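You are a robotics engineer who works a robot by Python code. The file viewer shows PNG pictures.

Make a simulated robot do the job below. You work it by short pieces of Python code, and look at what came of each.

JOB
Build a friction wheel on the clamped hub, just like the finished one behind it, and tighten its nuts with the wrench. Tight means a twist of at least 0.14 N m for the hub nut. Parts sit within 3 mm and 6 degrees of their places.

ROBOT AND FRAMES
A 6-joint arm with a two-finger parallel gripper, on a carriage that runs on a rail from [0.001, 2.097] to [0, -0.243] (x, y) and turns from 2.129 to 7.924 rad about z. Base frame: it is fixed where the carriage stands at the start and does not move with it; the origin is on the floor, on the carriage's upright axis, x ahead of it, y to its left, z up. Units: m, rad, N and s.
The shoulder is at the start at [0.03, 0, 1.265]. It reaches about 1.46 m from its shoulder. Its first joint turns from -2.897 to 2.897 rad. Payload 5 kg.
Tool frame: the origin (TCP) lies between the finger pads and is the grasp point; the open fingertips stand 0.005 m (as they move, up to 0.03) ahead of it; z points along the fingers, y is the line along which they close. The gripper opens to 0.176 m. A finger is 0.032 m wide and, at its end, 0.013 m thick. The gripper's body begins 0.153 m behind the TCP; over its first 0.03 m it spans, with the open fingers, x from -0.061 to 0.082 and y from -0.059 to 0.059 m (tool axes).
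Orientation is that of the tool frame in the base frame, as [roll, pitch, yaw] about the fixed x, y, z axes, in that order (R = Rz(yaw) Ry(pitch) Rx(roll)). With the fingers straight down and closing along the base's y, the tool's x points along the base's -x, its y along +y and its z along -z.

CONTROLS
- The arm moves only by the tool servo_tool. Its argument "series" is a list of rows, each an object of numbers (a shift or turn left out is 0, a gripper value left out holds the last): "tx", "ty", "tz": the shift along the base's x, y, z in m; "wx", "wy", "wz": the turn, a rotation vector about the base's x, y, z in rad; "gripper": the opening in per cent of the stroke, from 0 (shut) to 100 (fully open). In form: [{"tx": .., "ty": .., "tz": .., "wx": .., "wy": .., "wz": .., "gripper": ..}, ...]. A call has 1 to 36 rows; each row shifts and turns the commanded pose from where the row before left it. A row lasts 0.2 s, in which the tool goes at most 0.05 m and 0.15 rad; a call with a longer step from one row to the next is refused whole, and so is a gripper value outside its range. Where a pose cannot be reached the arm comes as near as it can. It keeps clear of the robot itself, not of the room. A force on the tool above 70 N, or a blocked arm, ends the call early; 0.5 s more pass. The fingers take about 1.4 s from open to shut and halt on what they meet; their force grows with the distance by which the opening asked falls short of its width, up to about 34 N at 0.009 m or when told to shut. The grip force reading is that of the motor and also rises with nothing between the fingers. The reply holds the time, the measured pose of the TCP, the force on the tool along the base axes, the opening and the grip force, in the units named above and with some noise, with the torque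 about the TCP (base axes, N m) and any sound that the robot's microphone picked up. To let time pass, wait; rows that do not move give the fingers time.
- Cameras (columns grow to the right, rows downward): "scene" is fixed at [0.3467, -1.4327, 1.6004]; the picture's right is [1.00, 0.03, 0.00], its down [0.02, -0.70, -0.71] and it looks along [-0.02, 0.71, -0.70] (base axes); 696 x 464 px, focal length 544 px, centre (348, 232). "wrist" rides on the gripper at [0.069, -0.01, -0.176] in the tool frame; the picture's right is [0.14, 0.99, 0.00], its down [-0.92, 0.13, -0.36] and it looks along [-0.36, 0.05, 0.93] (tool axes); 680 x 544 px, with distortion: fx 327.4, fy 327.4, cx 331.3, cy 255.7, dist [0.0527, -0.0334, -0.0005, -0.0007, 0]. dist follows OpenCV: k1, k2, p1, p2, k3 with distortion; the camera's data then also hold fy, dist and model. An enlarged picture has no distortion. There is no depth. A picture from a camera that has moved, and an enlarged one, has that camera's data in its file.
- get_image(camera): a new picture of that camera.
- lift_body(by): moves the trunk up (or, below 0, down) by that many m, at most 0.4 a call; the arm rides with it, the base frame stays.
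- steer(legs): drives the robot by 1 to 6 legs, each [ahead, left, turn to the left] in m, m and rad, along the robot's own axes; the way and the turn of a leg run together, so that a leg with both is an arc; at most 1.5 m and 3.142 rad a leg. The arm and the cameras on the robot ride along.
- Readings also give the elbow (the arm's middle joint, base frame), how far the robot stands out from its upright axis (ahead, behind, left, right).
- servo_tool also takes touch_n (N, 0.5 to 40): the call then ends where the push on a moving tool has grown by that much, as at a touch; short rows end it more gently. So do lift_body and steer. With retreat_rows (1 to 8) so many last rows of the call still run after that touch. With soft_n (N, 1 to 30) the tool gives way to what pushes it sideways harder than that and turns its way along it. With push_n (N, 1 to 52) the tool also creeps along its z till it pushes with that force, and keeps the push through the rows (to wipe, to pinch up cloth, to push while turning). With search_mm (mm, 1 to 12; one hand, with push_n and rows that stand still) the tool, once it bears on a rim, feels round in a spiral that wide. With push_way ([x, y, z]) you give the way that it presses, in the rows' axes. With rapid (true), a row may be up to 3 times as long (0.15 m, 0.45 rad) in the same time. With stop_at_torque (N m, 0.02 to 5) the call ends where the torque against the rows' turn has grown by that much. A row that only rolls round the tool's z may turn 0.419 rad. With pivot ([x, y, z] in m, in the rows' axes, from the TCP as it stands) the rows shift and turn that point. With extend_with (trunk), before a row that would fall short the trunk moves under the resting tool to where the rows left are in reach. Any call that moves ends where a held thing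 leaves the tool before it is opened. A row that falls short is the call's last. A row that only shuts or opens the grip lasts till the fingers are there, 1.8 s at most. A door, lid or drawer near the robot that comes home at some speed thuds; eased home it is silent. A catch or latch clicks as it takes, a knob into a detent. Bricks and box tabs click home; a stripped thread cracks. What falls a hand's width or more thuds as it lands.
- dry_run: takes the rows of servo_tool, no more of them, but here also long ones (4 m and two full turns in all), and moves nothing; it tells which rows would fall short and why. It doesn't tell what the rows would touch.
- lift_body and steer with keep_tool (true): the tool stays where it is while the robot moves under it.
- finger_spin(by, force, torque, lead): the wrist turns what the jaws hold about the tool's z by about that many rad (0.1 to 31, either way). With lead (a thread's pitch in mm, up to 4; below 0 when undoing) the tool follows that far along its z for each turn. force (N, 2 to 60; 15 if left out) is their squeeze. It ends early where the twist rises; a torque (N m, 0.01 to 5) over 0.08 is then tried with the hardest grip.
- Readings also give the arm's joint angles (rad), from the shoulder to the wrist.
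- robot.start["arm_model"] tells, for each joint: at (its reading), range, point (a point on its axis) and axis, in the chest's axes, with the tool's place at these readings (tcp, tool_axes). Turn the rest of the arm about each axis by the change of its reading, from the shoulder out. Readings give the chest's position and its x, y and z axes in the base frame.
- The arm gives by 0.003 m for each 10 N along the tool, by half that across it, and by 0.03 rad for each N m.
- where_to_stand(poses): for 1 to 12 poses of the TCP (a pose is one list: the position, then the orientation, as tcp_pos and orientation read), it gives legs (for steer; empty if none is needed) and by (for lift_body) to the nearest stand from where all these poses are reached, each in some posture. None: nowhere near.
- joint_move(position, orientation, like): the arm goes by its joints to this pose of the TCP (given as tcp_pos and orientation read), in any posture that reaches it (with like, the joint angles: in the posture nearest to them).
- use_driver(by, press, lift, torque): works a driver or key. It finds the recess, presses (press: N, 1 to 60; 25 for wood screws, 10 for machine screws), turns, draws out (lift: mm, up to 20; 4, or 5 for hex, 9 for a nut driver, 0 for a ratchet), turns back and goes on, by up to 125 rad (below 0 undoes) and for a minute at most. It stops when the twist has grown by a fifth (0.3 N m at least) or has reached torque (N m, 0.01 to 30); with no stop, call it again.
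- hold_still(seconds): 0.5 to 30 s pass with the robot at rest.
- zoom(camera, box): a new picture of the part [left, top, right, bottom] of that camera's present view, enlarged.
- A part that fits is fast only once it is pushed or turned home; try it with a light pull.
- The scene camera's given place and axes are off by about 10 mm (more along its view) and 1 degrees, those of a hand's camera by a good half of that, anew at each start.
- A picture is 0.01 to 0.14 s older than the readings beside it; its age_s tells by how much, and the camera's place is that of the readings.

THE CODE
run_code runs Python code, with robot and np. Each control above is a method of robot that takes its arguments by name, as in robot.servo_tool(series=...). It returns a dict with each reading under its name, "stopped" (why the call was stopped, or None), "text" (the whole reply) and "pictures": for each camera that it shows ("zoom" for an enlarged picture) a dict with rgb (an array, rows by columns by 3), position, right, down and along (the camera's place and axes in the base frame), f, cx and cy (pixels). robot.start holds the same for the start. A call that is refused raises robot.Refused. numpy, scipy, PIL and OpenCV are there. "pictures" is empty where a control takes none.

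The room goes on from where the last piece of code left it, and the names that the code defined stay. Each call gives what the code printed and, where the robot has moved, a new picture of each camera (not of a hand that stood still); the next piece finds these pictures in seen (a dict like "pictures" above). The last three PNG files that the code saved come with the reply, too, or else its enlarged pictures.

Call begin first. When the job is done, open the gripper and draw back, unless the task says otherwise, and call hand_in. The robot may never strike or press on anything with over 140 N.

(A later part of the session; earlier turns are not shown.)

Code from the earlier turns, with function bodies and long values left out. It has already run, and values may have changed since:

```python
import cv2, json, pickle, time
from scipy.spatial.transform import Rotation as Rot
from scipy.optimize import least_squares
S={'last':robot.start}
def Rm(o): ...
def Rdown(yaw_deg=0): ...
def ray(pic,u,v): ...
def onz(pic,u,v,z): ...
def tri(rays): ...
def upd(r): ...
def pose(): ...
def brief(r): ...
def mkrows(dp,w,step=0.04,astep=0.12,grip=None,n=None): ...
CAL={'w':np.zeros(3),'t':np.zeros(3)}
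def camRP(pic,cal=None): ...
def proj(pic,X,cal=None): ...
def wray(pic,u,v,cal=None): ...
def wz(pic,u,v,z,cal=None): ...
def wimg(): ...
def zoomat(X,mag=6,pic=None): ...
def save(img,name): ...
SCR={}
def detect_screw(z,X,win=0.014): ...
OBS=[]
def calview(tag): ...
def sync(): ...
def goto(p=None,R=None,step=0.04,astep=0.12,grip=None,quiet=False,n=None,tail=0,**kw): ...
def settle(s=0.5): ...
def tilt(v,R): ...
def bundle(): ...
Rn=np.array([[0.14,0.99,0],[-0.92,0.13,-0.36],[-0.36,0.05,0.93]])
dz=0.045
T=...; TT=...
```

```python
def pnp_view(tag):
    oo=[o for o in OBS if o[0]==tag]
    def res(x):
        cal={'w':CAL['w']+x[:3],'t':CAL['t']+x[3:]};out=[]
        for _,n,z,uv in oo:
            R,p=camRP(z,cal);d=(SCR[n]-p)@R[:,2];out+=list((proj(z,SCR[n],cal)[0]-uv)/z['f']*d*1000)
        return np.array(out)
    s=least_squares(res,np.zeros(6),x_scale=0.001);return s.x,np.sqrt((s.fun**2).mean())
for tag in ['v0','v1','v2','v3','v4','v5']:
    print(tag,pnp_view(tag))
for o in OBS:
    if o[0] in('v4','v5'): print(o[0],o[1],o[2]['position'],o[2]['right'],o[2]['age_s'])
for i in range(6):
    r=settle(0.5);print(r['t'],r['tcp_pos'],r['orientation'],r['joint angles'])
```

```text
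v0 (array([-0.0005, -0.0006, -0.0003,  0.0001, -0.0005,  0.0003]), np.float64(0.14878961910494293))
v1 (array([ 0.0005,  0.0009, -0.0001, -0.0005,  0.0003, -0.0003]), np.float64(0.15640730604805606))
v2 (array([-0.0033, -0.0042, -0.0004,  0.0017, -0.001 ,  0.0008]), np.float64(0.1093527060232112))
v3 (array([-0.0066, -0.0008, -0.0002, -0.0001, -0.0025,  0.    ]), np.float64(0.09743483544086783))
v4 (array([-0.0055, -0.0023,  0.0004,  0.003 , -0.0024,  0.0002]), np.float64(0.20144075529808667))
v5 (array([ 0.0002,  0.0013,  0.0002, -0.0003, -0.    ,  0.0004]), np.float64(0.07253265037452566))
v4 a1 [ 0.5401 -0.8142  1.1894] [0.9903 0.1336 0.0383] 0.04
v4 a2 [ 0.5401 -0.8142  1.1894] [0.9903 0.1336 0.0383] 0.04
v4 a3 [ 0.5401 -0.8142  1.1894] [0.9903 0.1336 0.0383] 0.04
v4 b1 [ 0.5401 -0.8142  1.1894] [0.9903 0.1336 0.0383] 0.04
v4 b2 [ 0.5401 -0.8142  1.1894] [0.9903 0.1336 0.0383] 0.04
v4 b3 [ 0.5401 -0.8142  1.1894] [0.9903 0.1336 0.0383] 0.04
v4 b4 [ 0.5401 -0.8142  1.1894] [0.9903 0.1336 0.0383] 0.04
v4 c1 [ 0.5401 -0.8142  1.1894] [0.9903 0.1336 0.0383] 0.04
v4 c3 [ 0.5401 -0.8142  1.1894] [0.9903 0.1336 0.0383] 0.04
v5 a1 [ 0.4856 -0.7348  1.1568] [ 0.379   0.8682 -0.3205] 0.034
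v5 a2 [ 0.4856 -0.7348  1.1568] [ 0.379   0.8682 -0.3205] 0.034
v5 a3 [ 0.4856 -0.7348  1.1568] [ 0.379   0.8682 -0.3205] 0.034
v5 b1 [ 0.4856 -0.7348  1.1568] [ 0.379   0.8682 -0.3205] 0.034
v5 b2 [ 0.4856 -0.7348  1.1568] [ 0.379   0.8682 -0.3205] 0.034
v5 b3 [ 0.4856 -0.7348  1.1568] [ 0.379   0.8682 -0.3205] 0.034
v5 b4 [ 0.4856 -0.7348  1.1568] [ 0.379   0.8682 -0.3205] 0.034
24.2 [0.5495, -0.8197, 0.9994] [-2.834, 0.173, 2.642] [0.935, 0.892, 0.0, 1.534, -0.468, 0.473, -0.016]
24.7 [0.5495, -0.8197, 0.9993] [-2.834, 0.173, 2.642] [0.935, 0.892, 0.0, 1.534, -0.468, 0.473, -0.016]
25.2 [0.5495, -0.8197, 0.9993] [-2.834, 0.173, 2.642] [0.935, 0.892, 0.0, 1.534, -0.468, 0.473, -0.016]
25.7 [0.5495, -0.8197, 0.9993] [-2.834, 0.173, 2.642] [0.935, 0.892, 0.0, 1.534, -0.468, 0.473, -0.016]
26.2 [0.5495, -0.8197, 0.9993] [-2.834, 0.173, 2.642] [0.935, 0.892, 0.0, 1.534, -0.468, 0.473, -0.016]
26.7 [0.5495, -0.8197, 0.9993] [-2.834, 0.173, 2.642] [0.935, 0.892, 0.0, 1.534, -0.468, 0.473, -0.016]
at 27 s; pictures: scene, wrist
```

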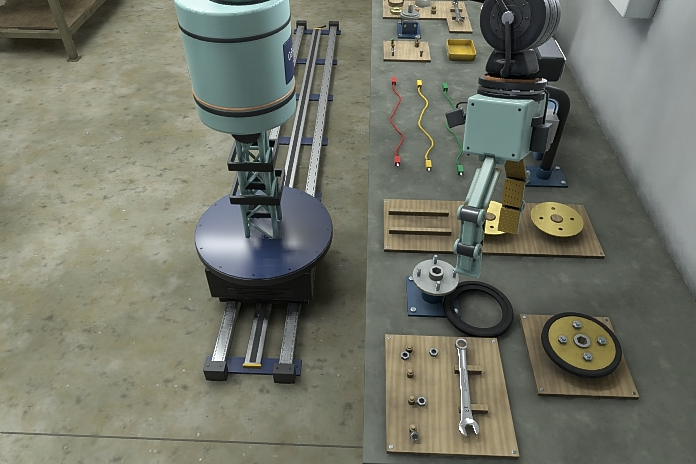

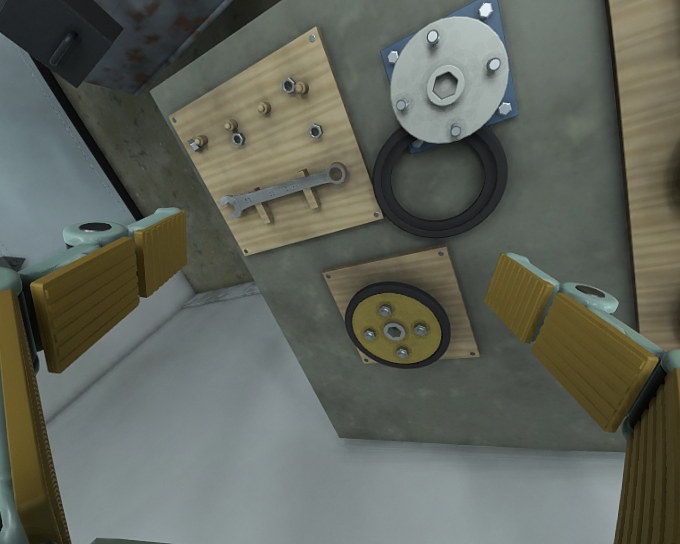

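```python
def fit2(extra=False,skip=()):
    oo=[o for o in OBS if o[0] not in skip]
    names=sorted(set(o[1] for o in oo))
    x0=np.r_[CAL['w'],CAL['t'],0,0,0,np.concatenate([SCR[n] for n in names])]
    def res(x):
        cal={'w':x[:3],'t':x[3:6]};P=x[9:].reshape(-1,3);out=[]
        for tag,n,z,uv in oo:
            X=P[names.index(n)];R,p=camRP(z,cal);c=(X-p)@R
            q=c[:2]/c[2]
            if extra: q=q*(1+x[6]+x[7]*(q@q))
            out+=list((q-(uv-[z['cx'],z['cy']])/z['f'])*c[2]*1000)
        out+=list(x[6:9]*0.1)
        return np.array(out)
    s=least_squares(res,x0,method='lm',x_scale=0.001)
    e=s.fun[:2*len(oo)].reshape(-1,2)
    print('x',s.x[:9],'rms',np.sqrt((e**2).sum(1).mean()),'z',s.x[9:].reshape(-1,3)[:,2])
    for tag in sorted(set(o[0] for o in oo)):
        ii=[i for i,o in enumerate(oo) if o[0]==tag];print('  ',tag,len(ii),'mean',e[ii].mean(0),'rms',np.sqrt((e[ii]**2).sum(1).mean()))
    return s,names
fit2();fit2(True);fit2(False,('v4',));fit2(False,('v5',));
```

```text
x [ 0.003  -0.0018 -0.001  -0.0052  0.0002  0.0018  0.      0.      0.    ] rms 0.8586487289126563 z [0.8116 0.8128 0.8128 0.8126 0.8123 0.8143 0.8132 0.8156 0.8131 0.8128 0.8095]
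   v0 11 mean [-0.4193 -0.5047] rms 0.7180410232320389
   v1 9 mean [0.023  0.1256] rms 0.5327564090677286
   v2 7 mean [-0.7366  0.1795] rms 0.8622152691371057
   v3 6 mean [-0.7479  0.4835] rms 0.9798427805489448
   v4 9 mean [ 1.2273 -0.0665] rms 1.2946292146410006
   v5 7 mean [0.429  0.1231] rms 0.5143216237891133
x [ 0.0016 -0.0023 -0.0005 -0.005  -0.0003  0.0065 -0.0064 -0.0137  0.    ] rms 0.8203689280613949 z [0.8107 0.8133 0.814  0.8134 0.8133 0.8146 0.8135 0.8177 0.8128 0.8126 0.814 ]
   v0 11 mean [-0.351  -0.4751] rms 0.7449976741509112
   v1 9 mean [-0.0277  0.2301] rms 0.44543083857963284
   v2 7 mean [-0.7575  0.1947] rms 0.87119291747869
   v3 6 mean [-0.5959  0.4202] rms 0.8582137113901352
   v4 9 mean [ 1.131  -0.0981] rms 1.2444592602318234
   v5 7 mean [0.4045 0.0237] rms 0.4497944236989577
x [ 0.0015 -0.0031  0.0047 -0.0056  0.0006  0.0006  0.      0.      0.    ] rms 0.26794060181182433 z [0.8144 0.8152 0.8155 0.8155 0.8152 0.8154 0.8145 0.8133 0.8159 0.8138 0.8126]
   v0 11 mean [-0.0116 -0.1645] rms 0.2628521164042356
   v1 9 mean [0.0207 0.1885] rms 0.31249511852795564
   v2 7 mean [0.1372 0.1733] rms 0.28992601012783664
   v3 6 mean [-0.1449 -0.0068] rms 0.2394925262840364
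   v5 7 mean [-0.0213 -0.1514] rms 0.2071109452998788
x [ 0.0049 -0.0003 -0.0073 -0.0055  0.0005  0.0035  0.      0.      0.    ] rms 0.839137418126909 z [0.81   0.8116 0.8116 0.8113 0.8108 0.8121 0.8105 0.8138 0.8125 0.8073 0.8061]
   v0 11 mean [-0.4035 -0.5639] rms 0.8293009113151399
   v1 9 mean [0.246  0.3401] rms 0.6280985937685211
   v2 7 mean [-0.3902 -0.0984] rms 0.53398568126517
   v3 6 mean [-0.7056  0.3817] rms 0.914433168575821
   v4 9 mean [1.0211 0.1712] rms 1.1277087779934154
at 27 s; pictures: none, as the robot has not moved
```

```python
s,names=fit2(False,('v4',));CAL['w']=s.x[:3];CAL['t']=s.x[3:6]
for i,n in enumerate(names): SCR[n]=s.x[9+3*i:12+3*i]
for tag,p,R in [('v6',[0.55,-0.82,1.0],tilt([20,0,0],Rdown(-90))),('v7',[0.58,-0.82,1.0],tilt([0,20,0],Rdown(0))),('v8',[0.52,-0.85,1.0],Rdown(80))]:
    goto(p,R,quiet=True);r=settle(1.5);brief(r);print(r['joint angles']);T=calview(tag);print(pnp_view(tag))
fit2(False,('v4',));fit2(False,('v4','v6'));
```

```text
x [ 0.0015 -0.0031  0.0047 -0.0056  0.0006  0.0006  0.      0.      0.    ] rms 0.26794060181182433 z [0.8144 0.8152 0.8155 0.8155 0.8152 0.8154 0.8145 0.8133 0.8159 0.8138 0.8126]
   v0 11 mean [-0.0116 -0.1645] rms 0.2628521164042356
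   v1 9 mean [0.0207 0.1885] rms 0.31249511852795564
   v2 7 mean [0.1372 0.1733] rms 0.28992601012783664
   v3 6 mean [-0.1449 -0.0068] rms 0.2394925262840364
   v5 7 mean [-0.0213 -0.1514] rms 0.2071109452998788
t 30.9 pos [ 0.5507 -0.8207  0.9981] ori [-3.137 -0.349  1.574] F [-0.2  0.7 -0.2] T [-0.01  0.    0.01] open 0.1759 gf 0.0 stopped None
[1.061, 1.197, 0.0, 0.785, 0.164, 1.471, 0.463]
v6 9 ['a1', 'a2', 'a3', 'b1', 'b2', 'b3', 'b4', 'c1', 'c3']
(array([-0.0038,  0.0009,  0.0009,  0.0014, -0.0026,  0.0001]), np.float64(0.12171730589020302))
t 35.7 pos [ 0.5799 -0.8199  0.9992] ori [-3.138 -0.353  3.139] F [ 0.2 -0.2 -0.1] T [ 0.02  0.05 -0.05] open 0.1759 gf 0.0 stopped None
[0.888, 1.161, 0.0, 0.876, -0.283, 1.339, -0.791]
v7 11 ['a1', 'a2', 'a3', 'b1', 'b2', 'b3', 'b4', 'c1', 'c2', 'c3', 'c4']
(array([ 0.0001,  0.0042,  0.0023, -0.0007, -0.001 , -0.0014]), np.float64(0.20495964734649647))
t 40.0 pos [ 0.5195 -0.8489  0.9989] ori [-3.136  0.003 -1.75 ] F [-1.3  0.3  0.5] T [0.   0.   0.02] open 0.1759 gf 0.2 stopped None
[1.051, 1.009, 0.0, 1.192, 0.007, 0.939, -2.449]
v8 9 ['a2', 'a3', 'b1', 'b2', 'b3', 'c1', 'c2', 'c3', 'c4']
(array([-0.004 ,  0.001 ,  0.0015, -0.0023, -0.0017,  0.0008]), np.float64(0.2363066643074047))
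x [ 0.0021 -0.0014  0.0017 -0.006  -0.0004  0.0005  0.      0.      0.    ] rms 0.7894550975749084 z [0.8103 0.8112 0.8113 0.8109 0.8111 0.8114 0.8116 0.8127 0.8103 0.8127 0.8132]
   v0 11 mean [-0.1682 -0.7661] rms 0.8614888625973706
   v1 9 mean [-0.2704  0.0864] rms 0.37274491276301186
   v2 7 mean [-0.3723  0.3964] rms 0.6491193817254458
   v3 6 mean [-0.2614  0.6406] rms 0.8458517631222531
   v5 7 mean [0.4549 0.0809] rms 0.5081629080885177
   v6 9 mean [0.6325 0.1901] rms 0.8721159477419366
   v7 11 mean [ 0.6567 -0.1602] rms 0.9034337028635554
   v8 9 mean [-0.8491  0.0573] rms 0.9840951717024558
x [ 0.0032 -0.0018  0.0049 -0.0062  0.0001  0.0002  0.      0.      0.    ] rms 0.7248532106999501 z [0.8098 0.8111 0.8113 0.8109 0.8112 0.8111 0.8112 0.8125 0.8101 0.8136 0.8135]
   v0 11 mean [-0.0716 -0.5338] rms 0.7447329013127939
   v1 9 mean [-0.3991  0.0685] rms 0.4645656512820071
   v2 7 mean [-0.0714  0.5195] rms 0.6749595269953721
   v3 6 mean [0.0524 0.428 ] rms 0.6220739502980857
   v5 7 mean [ 0.4149 -0.028 ] rms 0.4765197711396833
   v7 11 mean [ 0.7387 -0.0508] rms 0.9283711179196859
   v8 9 mean [-0.7185 -0.0215] rms 0.8756263119368951
at 40 s; pictures: scene, wrist, 145_zoom.png, 146_zoom.png, 147_zoom.png
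```

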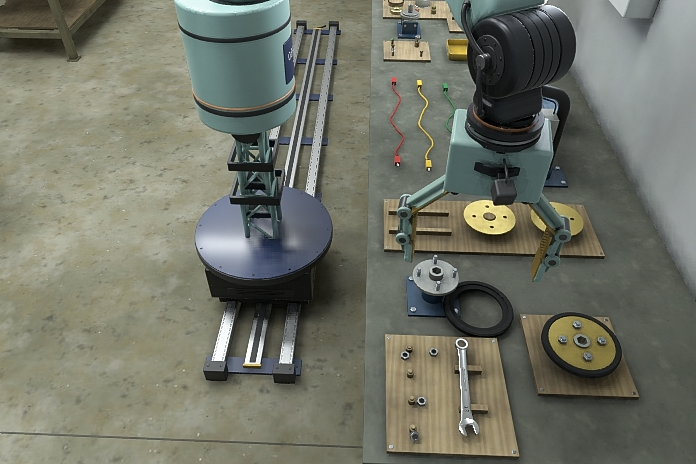

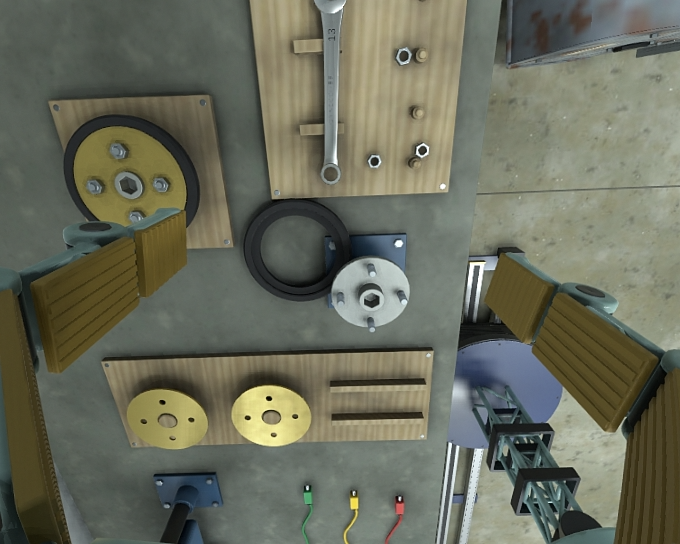

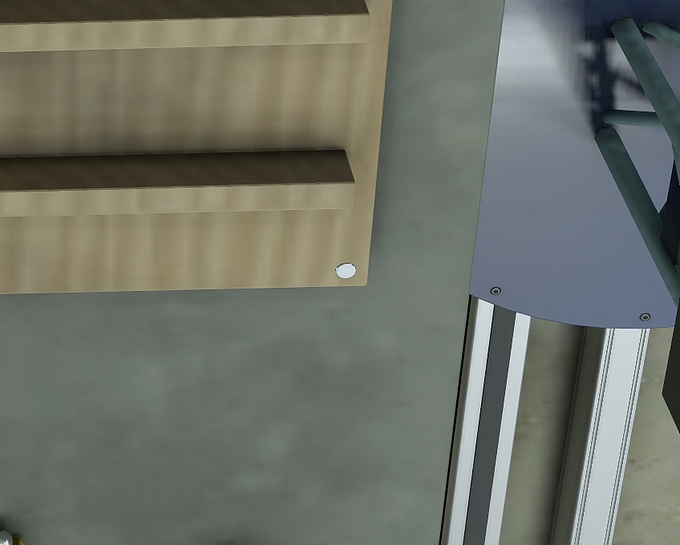

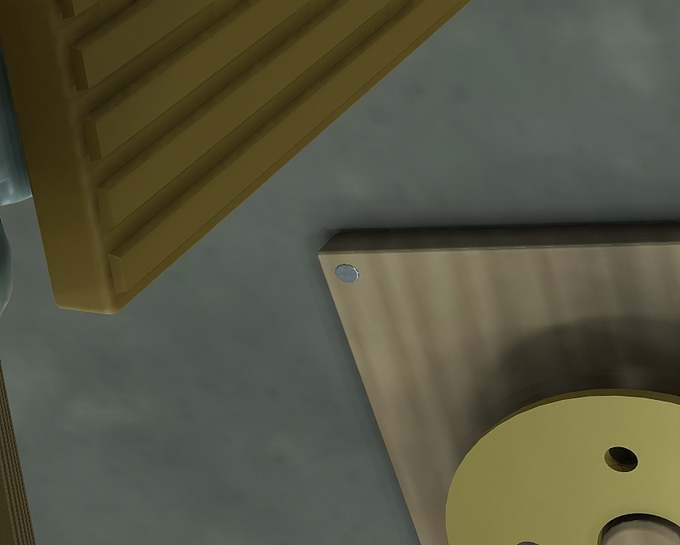

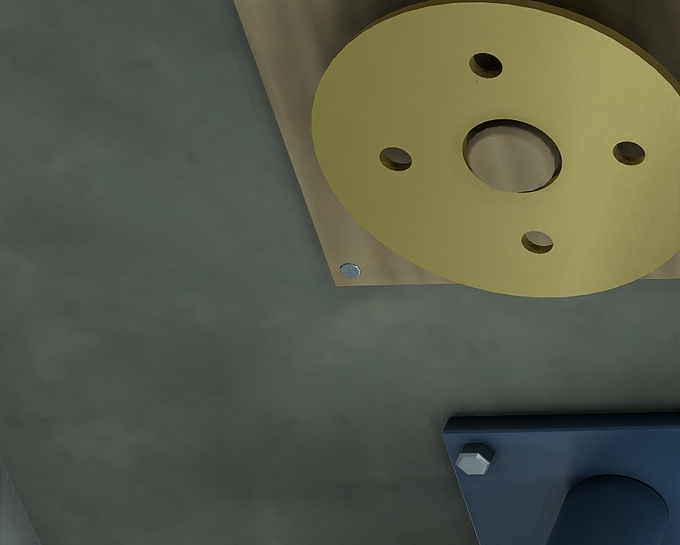

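```python
def fit3():
    names=sorted(set(o[1] for o in OBS));tags=sorted(set(o[0] for o in OBS));nt=len(tags)
    x0=np.r_[CAL['w'],CAL['t'],np.zeros(6*nt),np.concatenate([SCR[n] for n in names])]
    def res(x):
        V=x[6:6+6*nt].reshape(-1,6);P=x[6+6*nt:].reshape(-1,3);out=[]
        for tag,n,z,uv in OBS:
            v=V[tags.index(tag)];cal={'w':x[:3]+v[:3],'t':x[3:6]+v[3:]}
            X=P[names.index(n)];R,p=camRP(z,cal);c=(X-p)@R
            out+=list((c[:2]/c[2]-(uv-[z['cx'],z['cy']])/z['f'])*c[2]/0.00007)
        out+=list((V[:,:3]/0.002).ravel())+list((V[:,3:]/0.0007).ravel())+list((P[:,2]-P[:,2].mean())/0.0003)
        return np.array(out)
    s=least_squares(res,x0,method='lm',x_scale=0.001)
    cov=np.linalg.inv(s.jac.T@s.jac)
    print('x',s.x[:6],'sd',np.sqrt(np.diag(cov))[:6],'rms mm',np.sqrt((s.fun[:2*len(OBS)]**2).mean())*0.07)
    print(s.x[6:6+6*nt].reshape(-1,6)*1000)
    CAL['w']=s.x[:3];CAL['t']=s.x[3:6]
    for i,n in enumerate(names): SCR[n]=s.x[6+6*nt+3*i:][:3];print(n,SCR[n])
fit3()
goto([0.50,-0.78,1.0],Rdown(0),grip=0);r=settle(1.0);brief(r)
w=wimg();p,R=pose()
Rc,pc=camRP(w);print('cam in tool',R.T@(pc-p),R.T@Rc)
z=zoomat(p+R@[0,0,0.0],4,w);im=z['rgb'].copy()
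for X in ([0,0,0],[0,0,0.005],[0,0,0.03],[0.016,0,0.005],[0.016,0,0.03],[0.016,0,0.0]):
    u,v=proj(z,p+R@np.array(X))[0];cv2.drawMarker(im,(int(u),int(v)),(255,0,0),0,10,1);print(X,u,v)
save(im,'t.png')
```

```text
x [-0.0013 -0.0007  0.0008 -0.006  -0.002   0.0029] sd [0.0007 0.001  0.0025 0.0003 0.0004 0.002 ] rms mm 0.013335855967476074
[[ 0.634  -0.4527 -0.7755 -0.2388 -0.6644  0.098 ]
 [ 0.5263 -0.0439  0.1119 -0.0424  0.0226 -0.6661]
 [-0.4934 -1.6839 -0.4879 -0.0022  0.1355  0.4031]
 [-0.9043  0.338  -0.1198 -0.6187  0.6177  0.4156]
 [-1.1008  1.5207  0.6041  0.7741 -0.0448  0.0606]
 [ 1.1924  0.9178  0.1949  0.1778  0.0777 -0.2184]
 [-0.0871  0.0027 -0.3981  0.2704  0.1868  0.3056]
 [ 1.2983  1.0424  0.9852  0.1766  0.0084 -1.1666]
 [-1.0653 -1.6412 -0.1147 -0.4969 -0.3395  0.7681]]
a1 [ 0.4054 -1.0493  0.8118]
a2 [ 0.4057 -0.8538  0.8118]
a3 [ 0.5862 -0.8541  0.8118]
b1 [ 0.6499 -0.945   0.8118]
b2 [ 0.6501 -0.7994  0.8118]
b3 [ 0.7956 -0.9453  0.8118]
b4 [ 0.7957 -0.7996  0.8119]
c1 [ 0.4061 -0.6305  0.8118]
c2 [ 0.4064 -0.4849  0.8118]
c3 [ 0.8359 -0.6311  0.8118]
c4 [ 0.8362 -0.4854  0.8118]
t 42.8 pos [ 0.4987 -0.7808  0.9994] ori [-3.135  0.     3.134] F [-0.2  0.  -1.2] T [ 0.08 -0.02  0.01] open 0.0 gf 25.6 stopped None
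t 43.8 pos [ 0.4988 -0.7805  0.9998] ori [-3.138  0.001  3.137] F [ 0.6  0.4 -0.1] T [ 0.   -0.01  0.01] open 0.0 gf 26.3 stopped None
cam in tool [ 0.0687 -0.0143 -0.1731] [[ 0.1377 -0.9229 -0.3596]
 [ 0.9905  0.1283  0.0499]
 [ 0.     -0.363   0.9318]]
[0, 0, 0] 339.9882690035692 272.6457550153141
[0, 0, 0.005] 339.18163455394716 259.767431396313
[0, 0, 0.03] 335.6736338577876 203.76044056915856
[0.016, 0, 0.005] 355.7787705571946 155.38021752077935
[0.016, 0, 0.03] 350.3236127273895 109.47006846902207
[0.016, 0, 0.0] 357.03832927598387 165.9805576618346
at 44 s; pictures: scene, wrist, t.png
```

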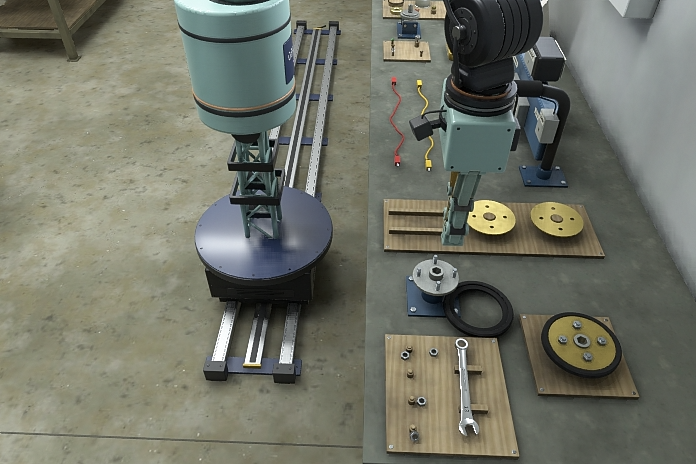

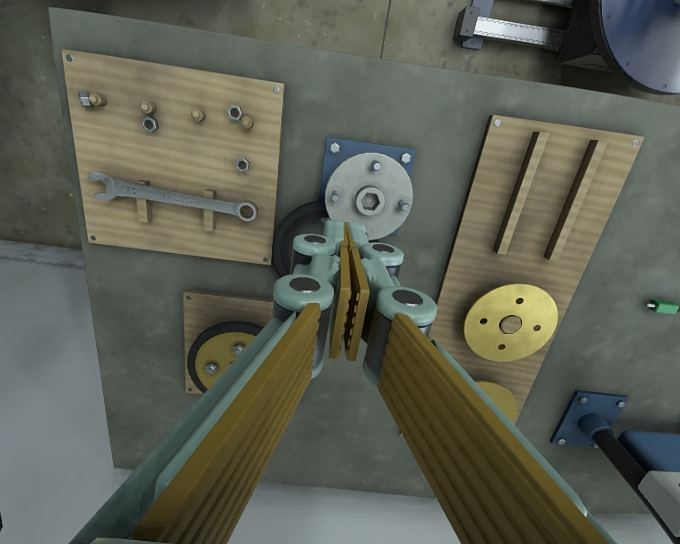

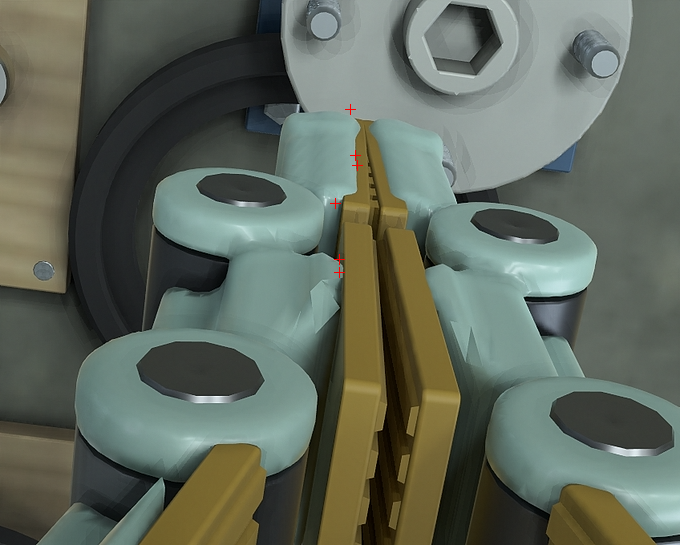

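```python
def grip(g,n=1,quiet=False):
    r=upd(robot.servo_tool(series=[{'gripper':float(g)}]+[{'tx':0.0}]*n))
    if r['stopped']: sync()
    if not quiet: brief(r)
    return r
def toolpic(pic):
    return pic
FV={}
ims=[]
for g in (8,30,60):
    grip(g,3);r=settle(0.5);w=wimg();p,R=pose();o=r['opening']
    row=[]
    for sgn in (-1,1):
        z=zoomat(p+R@[0.008,sgn*o/2,0.012],6,w);FV[g,sgn]=(z,p,R,o)
        im=z['rgb'].copy()
        for zz in (0.0,0.01,0.02,0.03):
            a=proj(z,[p+R@[xx,sgn*o/2,zz] for xx in(-0.016,0.016)]);cv2.line(im,tuple(a[0].astype(int)),tuple(a[1].astype(int)),(255,0,0),1)
        a=proj(z,[p+R@[0.016,sgn*o/2,zz] for zz in(0,0.03)]);cv2.line(im,tuple(a[0].astype(int)),tuple(a[1].astype(int)),(255,0,0),1)
        row.append(im)
    save(np.hstack(row),f'f{g}.png')
```

```text
t 44.9 pos [ 0.4988 -0.7805  0.9998] ori [-3.138  0.001  3.137] F [ 0.2 -0.1  0.2] T [0.03 0.01 0.  ] open 0.0141 gf 0.1 stopped None
t 46.8 pos [ 0.4988 -0.7804  0.9998] ori [-3.138  0.001  3.137] F [-0.6 -0.2 -0.2] T [-0.02  0.    0.03] open 0.0526 gf 0.0 stopped None
t 48.9 pos [ 0.4988 -0.7804  0.9997] ori [-3.138  0.001  3.137] F [-0.5 -0.5  0. ] T [-0.01  0.01 -0.04] open 0.1053 gf 0.0 stopped None
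at 49 s; pictures: scene, wrist, f8.png, f30.png, f60.png
```

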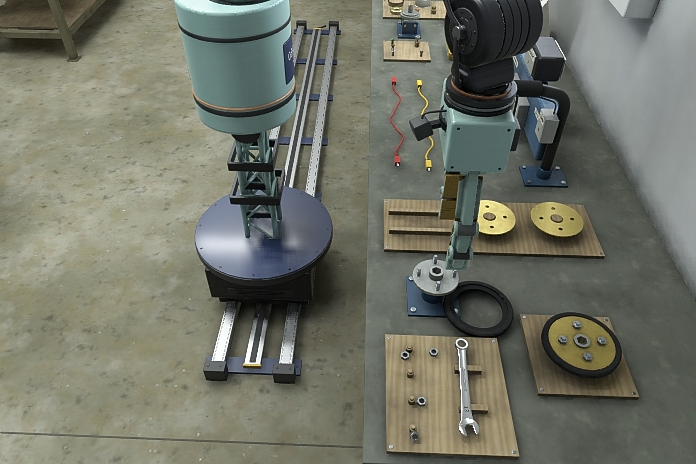

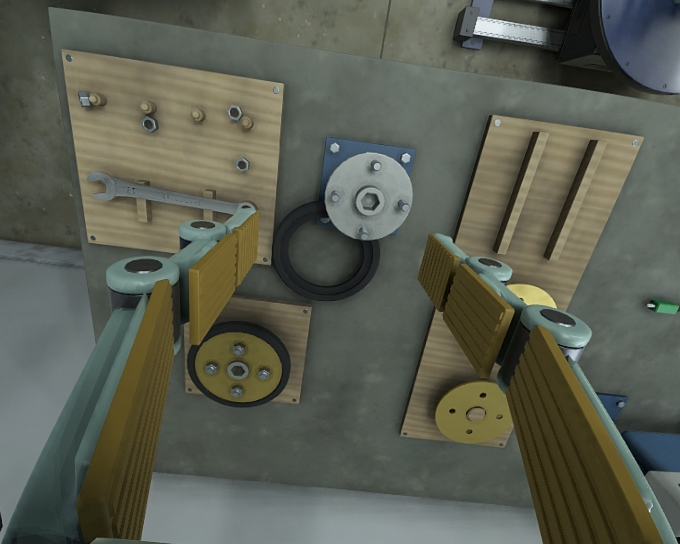

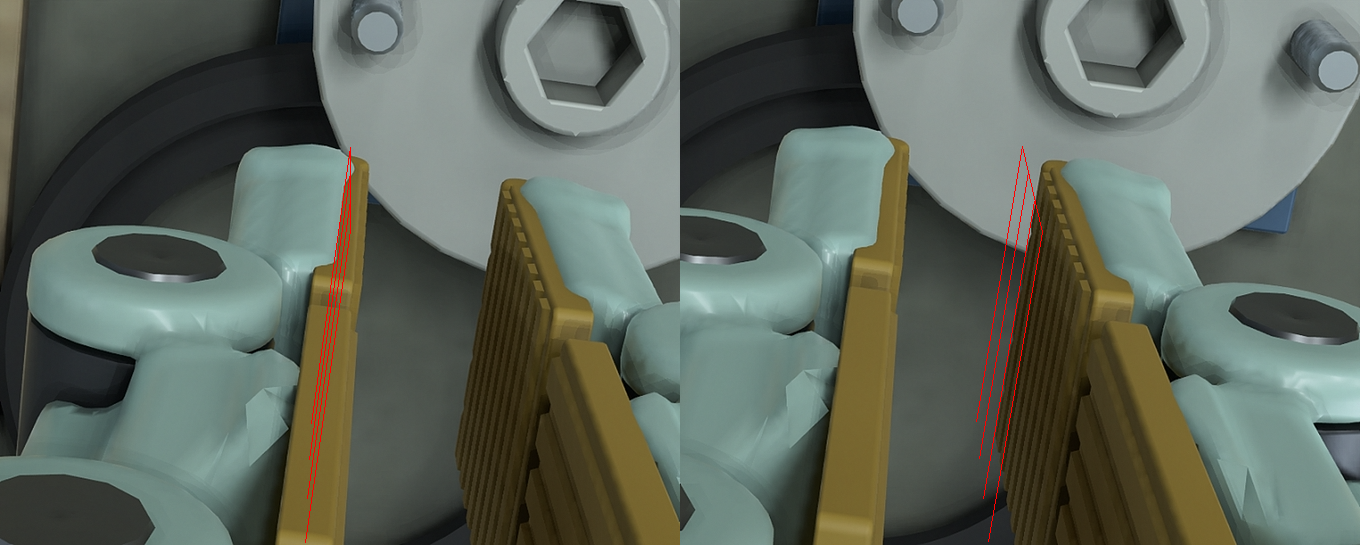

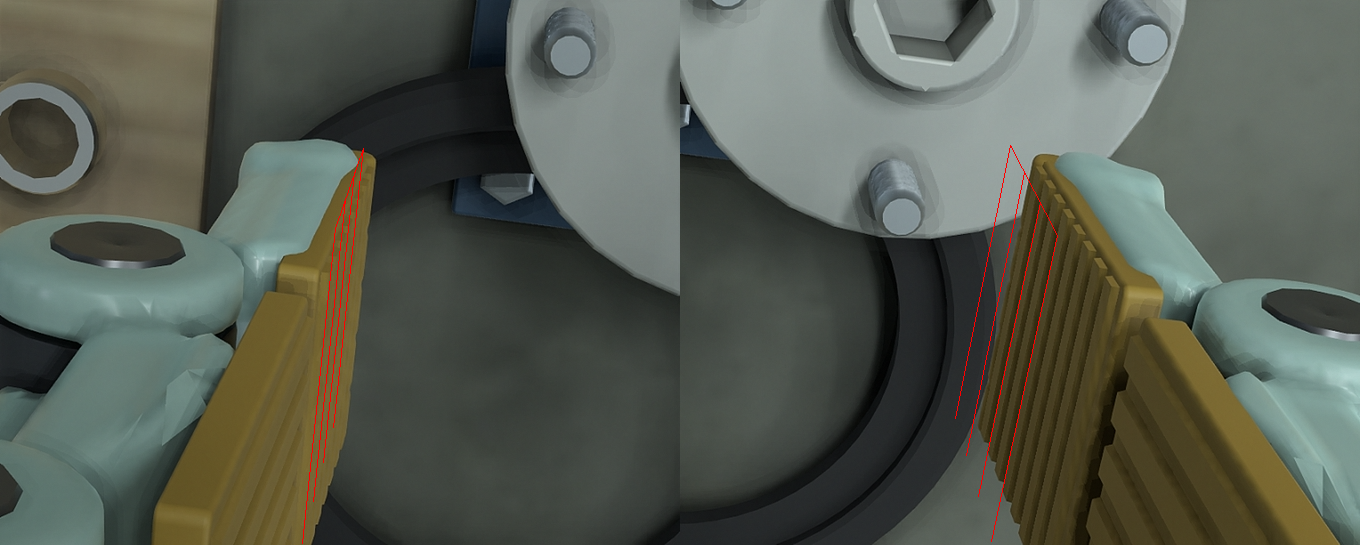

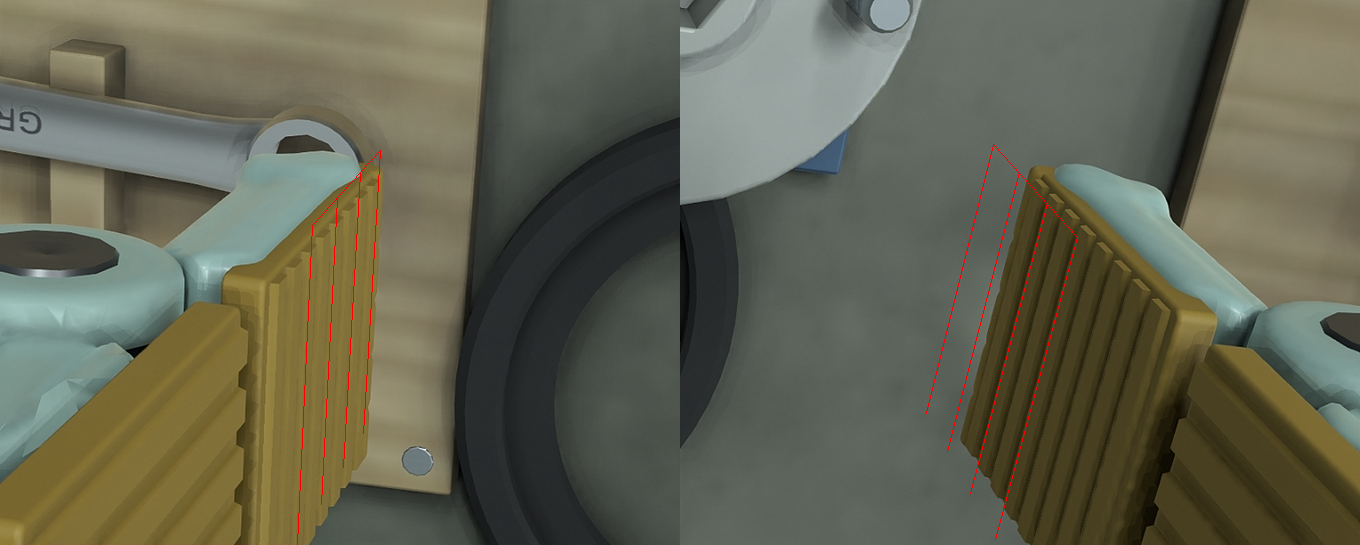

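```python
def locate(maxn=7,show=False):
    """true camera pose from the screws; returns a 'cal' valid for this standing pose"""
    w=wimg();R,p=camRP(w);c=[]
    for n,X in SCR.items():
        u,v=proj(w,X)[0];q=(X-p)@R
        if 15<u<665 and 15<v<529 and q[2]>0.05 and np.hypot(q[0],q[1])/q[2]<1.25: c.append((np.hypot(q[0],q[1])/q[2],n))
    oo=[]
    for _,n in sorted(c):
        z=zoomat(SCR[n],5,w);b=detect_screw(z,SCR[n],0.005)
        if b is not None: oo.append((n,z,b[1]))
        if len(oo)>=maxn: break
    def res(x):
        cal={'w':CAL['w']+x[:3],'t':CAL['t']+x[3:]};out=[]
        for n,z,uv in oo:
            R,p=camRP(z,cal);d=(SCR[n]-p)@R[:,2];out+=list((proj(z,SCR[n],cal)[0]-uv)/z['f']*d/0.00003)
        return np.array(out+list(x[:3]/0.002)+list(x[3:]/0.001))
    s=least_squares(res,np.zeros(6),x_scale=0.001,loss='soft_l1',f_scale=2)
    print('locate',[o[0] for o in oo],'d',s.x*1000,'rms',np.sqrt((s.fun[:-6]**2).mean())*0.03 if oo else None)
    return {'w':CAL['w']+s.x[:3],'t':CAL['t']+s.x[3:]},w
AX=[]
goto([0.56,-0.80,1.0],Rdown(70),grip=100,quiet=True)
for yaw in (70,10,-50,-110,-170):
    goto(None,Rdown(yaw),quiet=True);r=settle(1.5);cal,w=locate();AX.append((yaw,camRP(w,cal),pose(),r['joint angles']));print(r['joint angles'],r['tcp_pos'],r['orientation'])
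save(w['rgb'],'t.png')
```

```text
locate ['b2', 'a3', 'c3', 'a2', 'c2', 'b1', 'c4'] d [-0.9448 -2.1308  1.5733 -0.303   1.0192  0.9355] rms 0.0072550020435297275
[0.988, 0.976, 0.0, 1.272, 0.009, 0.89, -2.213] [0.5591, -0.7998, 0.999] [-3.135, 0.005, -1.922]
locate ['b2', 'a3', 'b4', 'b1', 'c3', 'b3', 'c4'] d [-1.4489  0.2834  1.1087  0.469  -0.3945  1.5226] rms 0.015109451870031506
[0.986, 0.974, 0.0, 1.278, 0.0, 0.881, -1.157] [0.5585, -0.8005, 0.9991] [-3.132, 0.004, -2.972]
locate ['a3', 'b2', 'b1', 'b3', 'b4', 'a2', 'c3'] d [-0.792   0.891   1.7235 -1.0098  0.427  -1.3136] rms 0.015780726978251784
[0.984, 0.976, 0.0, 1.274, -0.01, 0.888, -0.101] [0.5584, -0.7996, 1.0002] [-3.133, 0.007, 2.264]
locate ['a3', 'b1', 'a2', 'b2', 'a1', 'b3', 'b4'] d [ 2.0836 -0.4029 -0.3616 -0.836  -1.291   0.8168] rms 0.010091547845129199
[0.984, 0.981, 0.0, 1.26, -0.005, 0.906, 0.939] [0.5588, -0.8, 1.0002] [-3.134, 0.0, 1.219]
locate ['a2', 'a3', 'b2', 'a1', 'b1', 'c2'] d [-0.2238  0.6483  0.5472 -1.2307  0.4646  0.7885] rms 0.011117833392743838
[0.986, 0.981, 0.0, 1.257, 0.002, 0.909, 1.981] [0.5587, -0.7999, 1.0003] [-3.134, 0.0, 0.174]
at 69 s; pictures: scene, wrist, t.png
```

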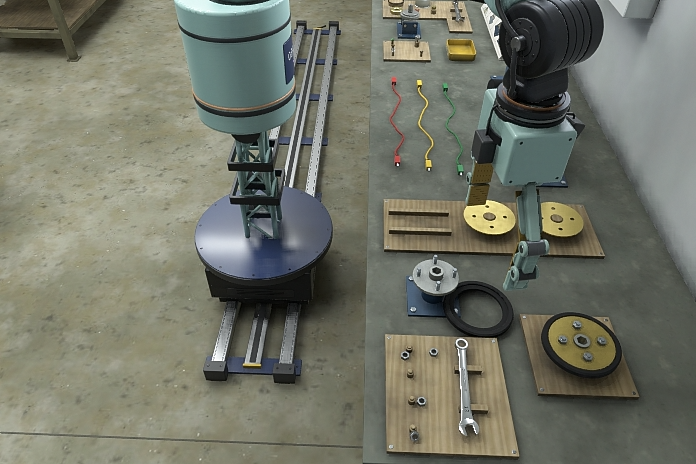

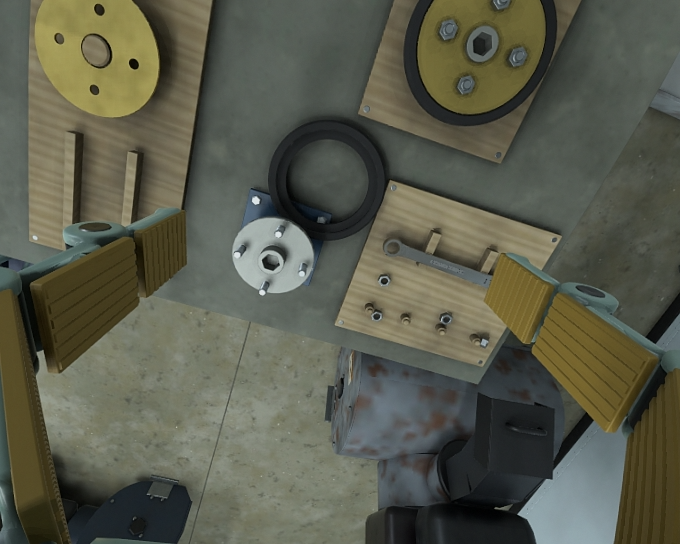

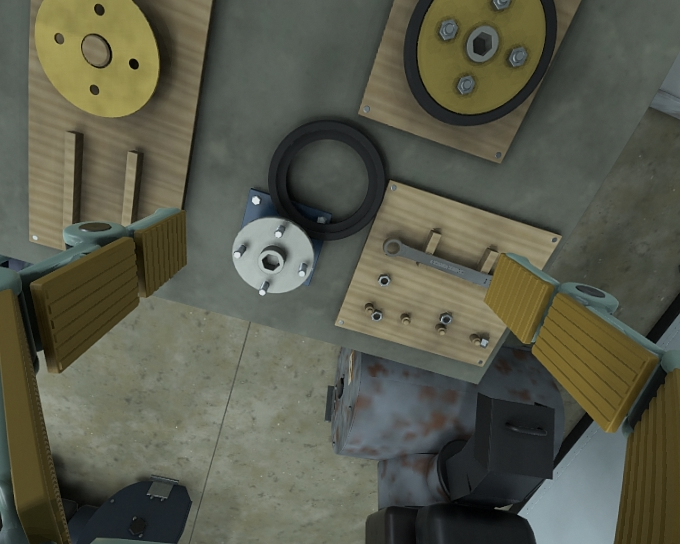

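```python
w=wimg();p,R=pose()
Rn_,pn_=camRP(w,{'w':np.zeros(3),'t':np.zeros(3)})
Rc,pc=camRP(w);HE_R=R.T@Rc;HE_p=R.T@(pc-p);print(HE_p,HE_R)
for yaw,(Rc,pc),(p_,R_),j in AX:
    Rt=Rc@HE_R.T;pt=pc-Rt@HE_p
    e=(pt+Rt@[0,0,0.03])-(p_+R_@[0,0,0.03])
    print(yaw,'tip err base',e*1000,'tool',R_.T@e*1000,'rot',Rot.from_matrix(Rt@R_.T).as_rotvec()*1000)
# joint caps
def caps(g):
    grip(g,3,True);r=settle(0.5);w=wimg();return w,r['opening']
w,o=caps(30)
z=robot.zoom(camera='wrist',box=[170,170,510,442])['pictures']['zoom'];save(z['rgb'],'t.png');CZ=z;Cp=pose()
```

```text
[ 0.0706 -0.015  -0.1731] [[ 0.1356 -0.9224 -0.3617]
 [ 0.9908  0.1266  0.0486]
 [ 0.0009 -0.3649  0.931 ]]
70 tip err base [1.5005 2.1676 0.1365] tool [-2.5522 -0.664  -0.1194] rot [-3.038   0.4977  1.4715]
10 tip err base [2.222  0.5524 0.7338] tool [-2.2863  0.1625 -0.7262] rot [1.9367 1.6187 1.379 ]
-50 tip err base [ 1.2781 -1.5327 -0.4515] tool [-1.9924  0.0077  0.4654] rot [3.4062 1.3437 2.7542]
-110 tip err base [-0.5674 -1.1371 -0.4034] tool [-1.263  -0.1378  0.4045] rot [ 0.5552 -2.0312  2.7101]
-170 tip err base [-1.0634  0.8049 -0.5371] tool [-0.908  -0.9727  0.5445] rot [-0.8335 -0.0301 -0.2724]
at 71 s; pictures: scene, wrist, t.png
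```

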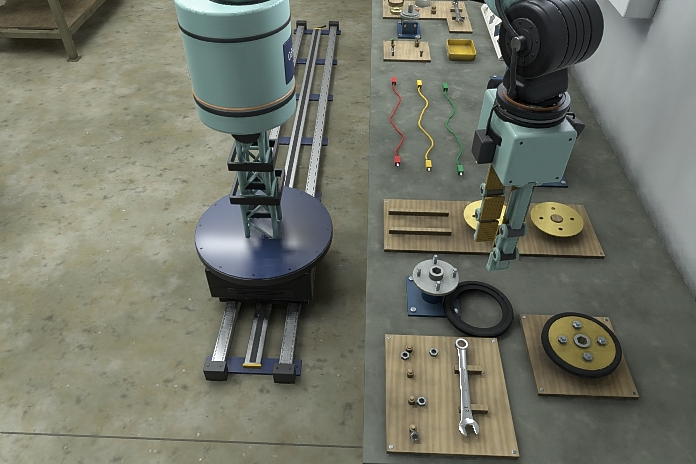

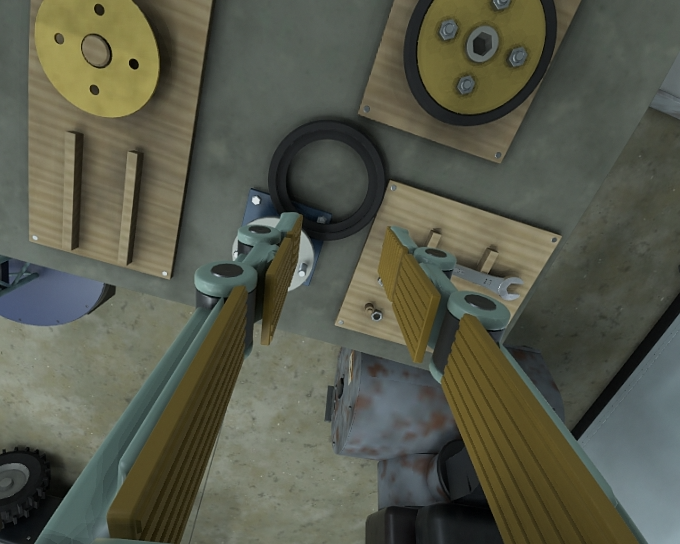

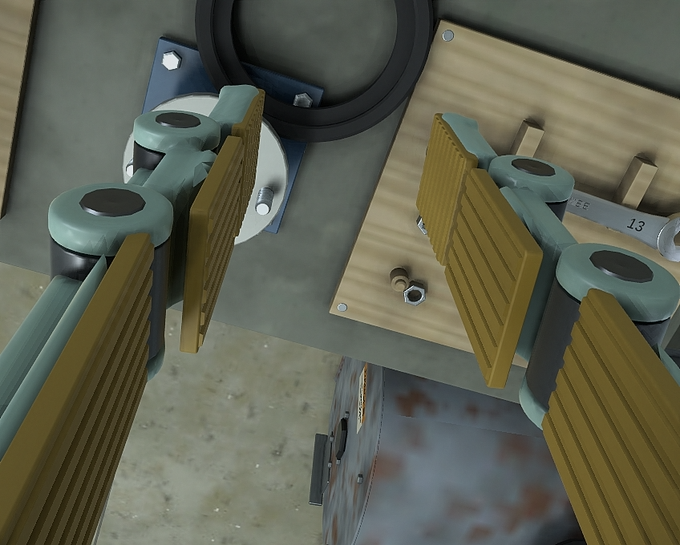

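```python
for yaw,(Rc,pc),(p_,R_),j in AX:
    print(yaw,R_.T@(pc-p_)*1000, Rot.from_matrix(HE_R.T@R_.T@Rc).as_rotvec()*1000, p_)
# dark caps
def capc(z,uv,r):
    im=cv2.GaussianBlur(z['rgb'],(0,0),0.7).astype(int)
    m=((im[...,1]-im[...,0])<14).astype(np.uint8)
    n,lab,st,ce=cv2.connectedComponentsWithStats(m);i=lab[uv[1],uv[0]]
    return ce[i]+0.5,st[i]
p,R=Cp
for a,b in [((178,120),(533,167)),((112,202),(621,266))]:
    ds=[]
    for uv in (a,b):
        c,st=capc(CZ,uv,30);d=HE_R@np.array([(c[0]-CZ['cx'])/CZ['f'],(c[1]-CZ['cy'])/CZ['f'],1]);ds.append(d/d[2]);print(c,st,d/d[2])
    print('mid',(ds[0]+ds[1])/2,'diff',ds[1]-ds[0])
for g in (8,30,60):
    print(g,FV[g,1][3])
```

```text
70 [  67.4448  -15.6337 -173.4411] [ 3.0621  0.4006 -1.4509] [ 0.5591 -0.7998  0.999 ]
10 [  68.0695  -15.3599 -173.8826] [ 0.9459  2.6812 -0.4348] [ 0.5585 -0.8005  0.9991]
-50 [  67.8952  -15.404  -172.861 ] [ 3.263   2.5224 -1.996 ] [ 0.5584 -0.7996  1.0002]
-110 [  69.0835  -15.6584 -172.7552] [ 0.9544  2.7266 -1.8529] [ 0.5588 -0.8     1.0002]
-170 [  69.7509  -16.1017 -172.5364] [-0.2233  0.648   0.5477] [ 0.5587 -0.7999  1.0003]
[178.3403 120.3897] [156 113  44  15 526] [-0.3317 -0.1842  1.    ]
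[346.8734 276.773 ] [     0      0    680    545 333403] [-0.574   0.1203  1.    ]
mid [-0.4528 -0.0319  1.    ] diff [-0.2423  0.3044  0.    ]
[112.7006 202.5507] [  79  188   66   29 1441] [-0.4879 -0.2834  1.    ]
[621.9062 266.4051] [ 590  250   63   33 1317] [-0.4896  0.5846  1.    ]
mid [-0.4888  0.1506  1.    ] diff [-0.0017  0.868   0.    ]
8 0.0141
30 0.0526
60 0.1053
at 71 s; pictures: none, as the robot has not moved
```

```python
HE_p=np.mean([R_.T@(pc-p_) for yaw,(Rc,pc),(p_,R_),j in AX],0)
HE_R=Rot.from_matrix([R_.T@Rc for yaw,(Rc,pc),(p_,R_),j in AX]).mean().as_matrix()
print(HE_p,HE_R)
def tdir(z,u,v):
    d=HE_R@np.array([(u-z['cx'])/z['f'],(v-z['cy'])/z['f'],1]);return d/d[2]
def tproj(z,X):
    c=(np.atleast_2d(X)-HE_p)@HE_R
    return np.c_[z['cx']+z['f']*c[:,0]/c[:,2],z['cy']+z['f']*c[:,1]/c[:,2]]
def tzoom(X,mag=6):
    c=(np.array(X)-HE_p)@HE_R;u=331.3+327.4*c[0]/c[2];v=255.7+327.4*c[1]/c[2];hw=340/mag;hh=272/mag
    u=np.clip(u,hw,680-hw);v=np.clip(v,hh,544-hh)
    return robot.zoom(camera='wrist',box=[float(u-hw),float(v-hh),float(u+hw),float(v+hh)])['pictures']['zoom']
for a,b in [((178.3,120.4),(533,167)),((112.7,202.5),(621.9,266.4))]:
    da,db=tdir(CZ,*a),tdir(CZ,*b);m=(da+db)/2;print(da,db,m,'depth',-HE_p[1]/m[1],'x',HE_p[0]+m[0]*(-HE_p[1]/m[1]))
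for g in (8,30,60):
    row=[]
    for sgn in (-1,1):
        z,p,R,o=FV[g,sgn];im=z['rgb'].copy()
        for zz in (0.0,0.01,0.02,0.03):
            a=tproj(z,[[xx,sgn*o/2,zz] for xx in(-0.016,0.016)]);cv2.line(im,tuple(a[0].astype(int)),tuple(a[1].astype(int)),(255,0,0),1)
        a=tproj(z,[[0.016,sgn*o/2,zz] for zz in(-0.01,0.03)]);cv2.line(im,tuple(a[0].astype(int)),tuple(a[1].astype(int)),(255,0,0),1)
        row.append(im)
    save(np.hstack(row),f'f{g}.png')
```

```text
[ 0.0684 -0.0156 -0.1731] [[ 0.1372 -0.9228 -0.3599]
 [ 0.9905  0.1277  0.0502]
 [-0.0004 -0.3634  0.9316]]
[-0.33   -0.1825  1.    ] [-0.33    0.3894  1.    ] [-0.33    0.1034  1.    ] depth 0.15110708443268397 x 0.01858470967303541
[-0.486  -0.2813  1.    ] [-0.4868  0.5863  1.    ] [-0.4864  0.1525  1.    ] depth 0.10250840893163651 x 0.018590931606534973
at 71 s; pictures: f8.png, f30.png, f60.png
```

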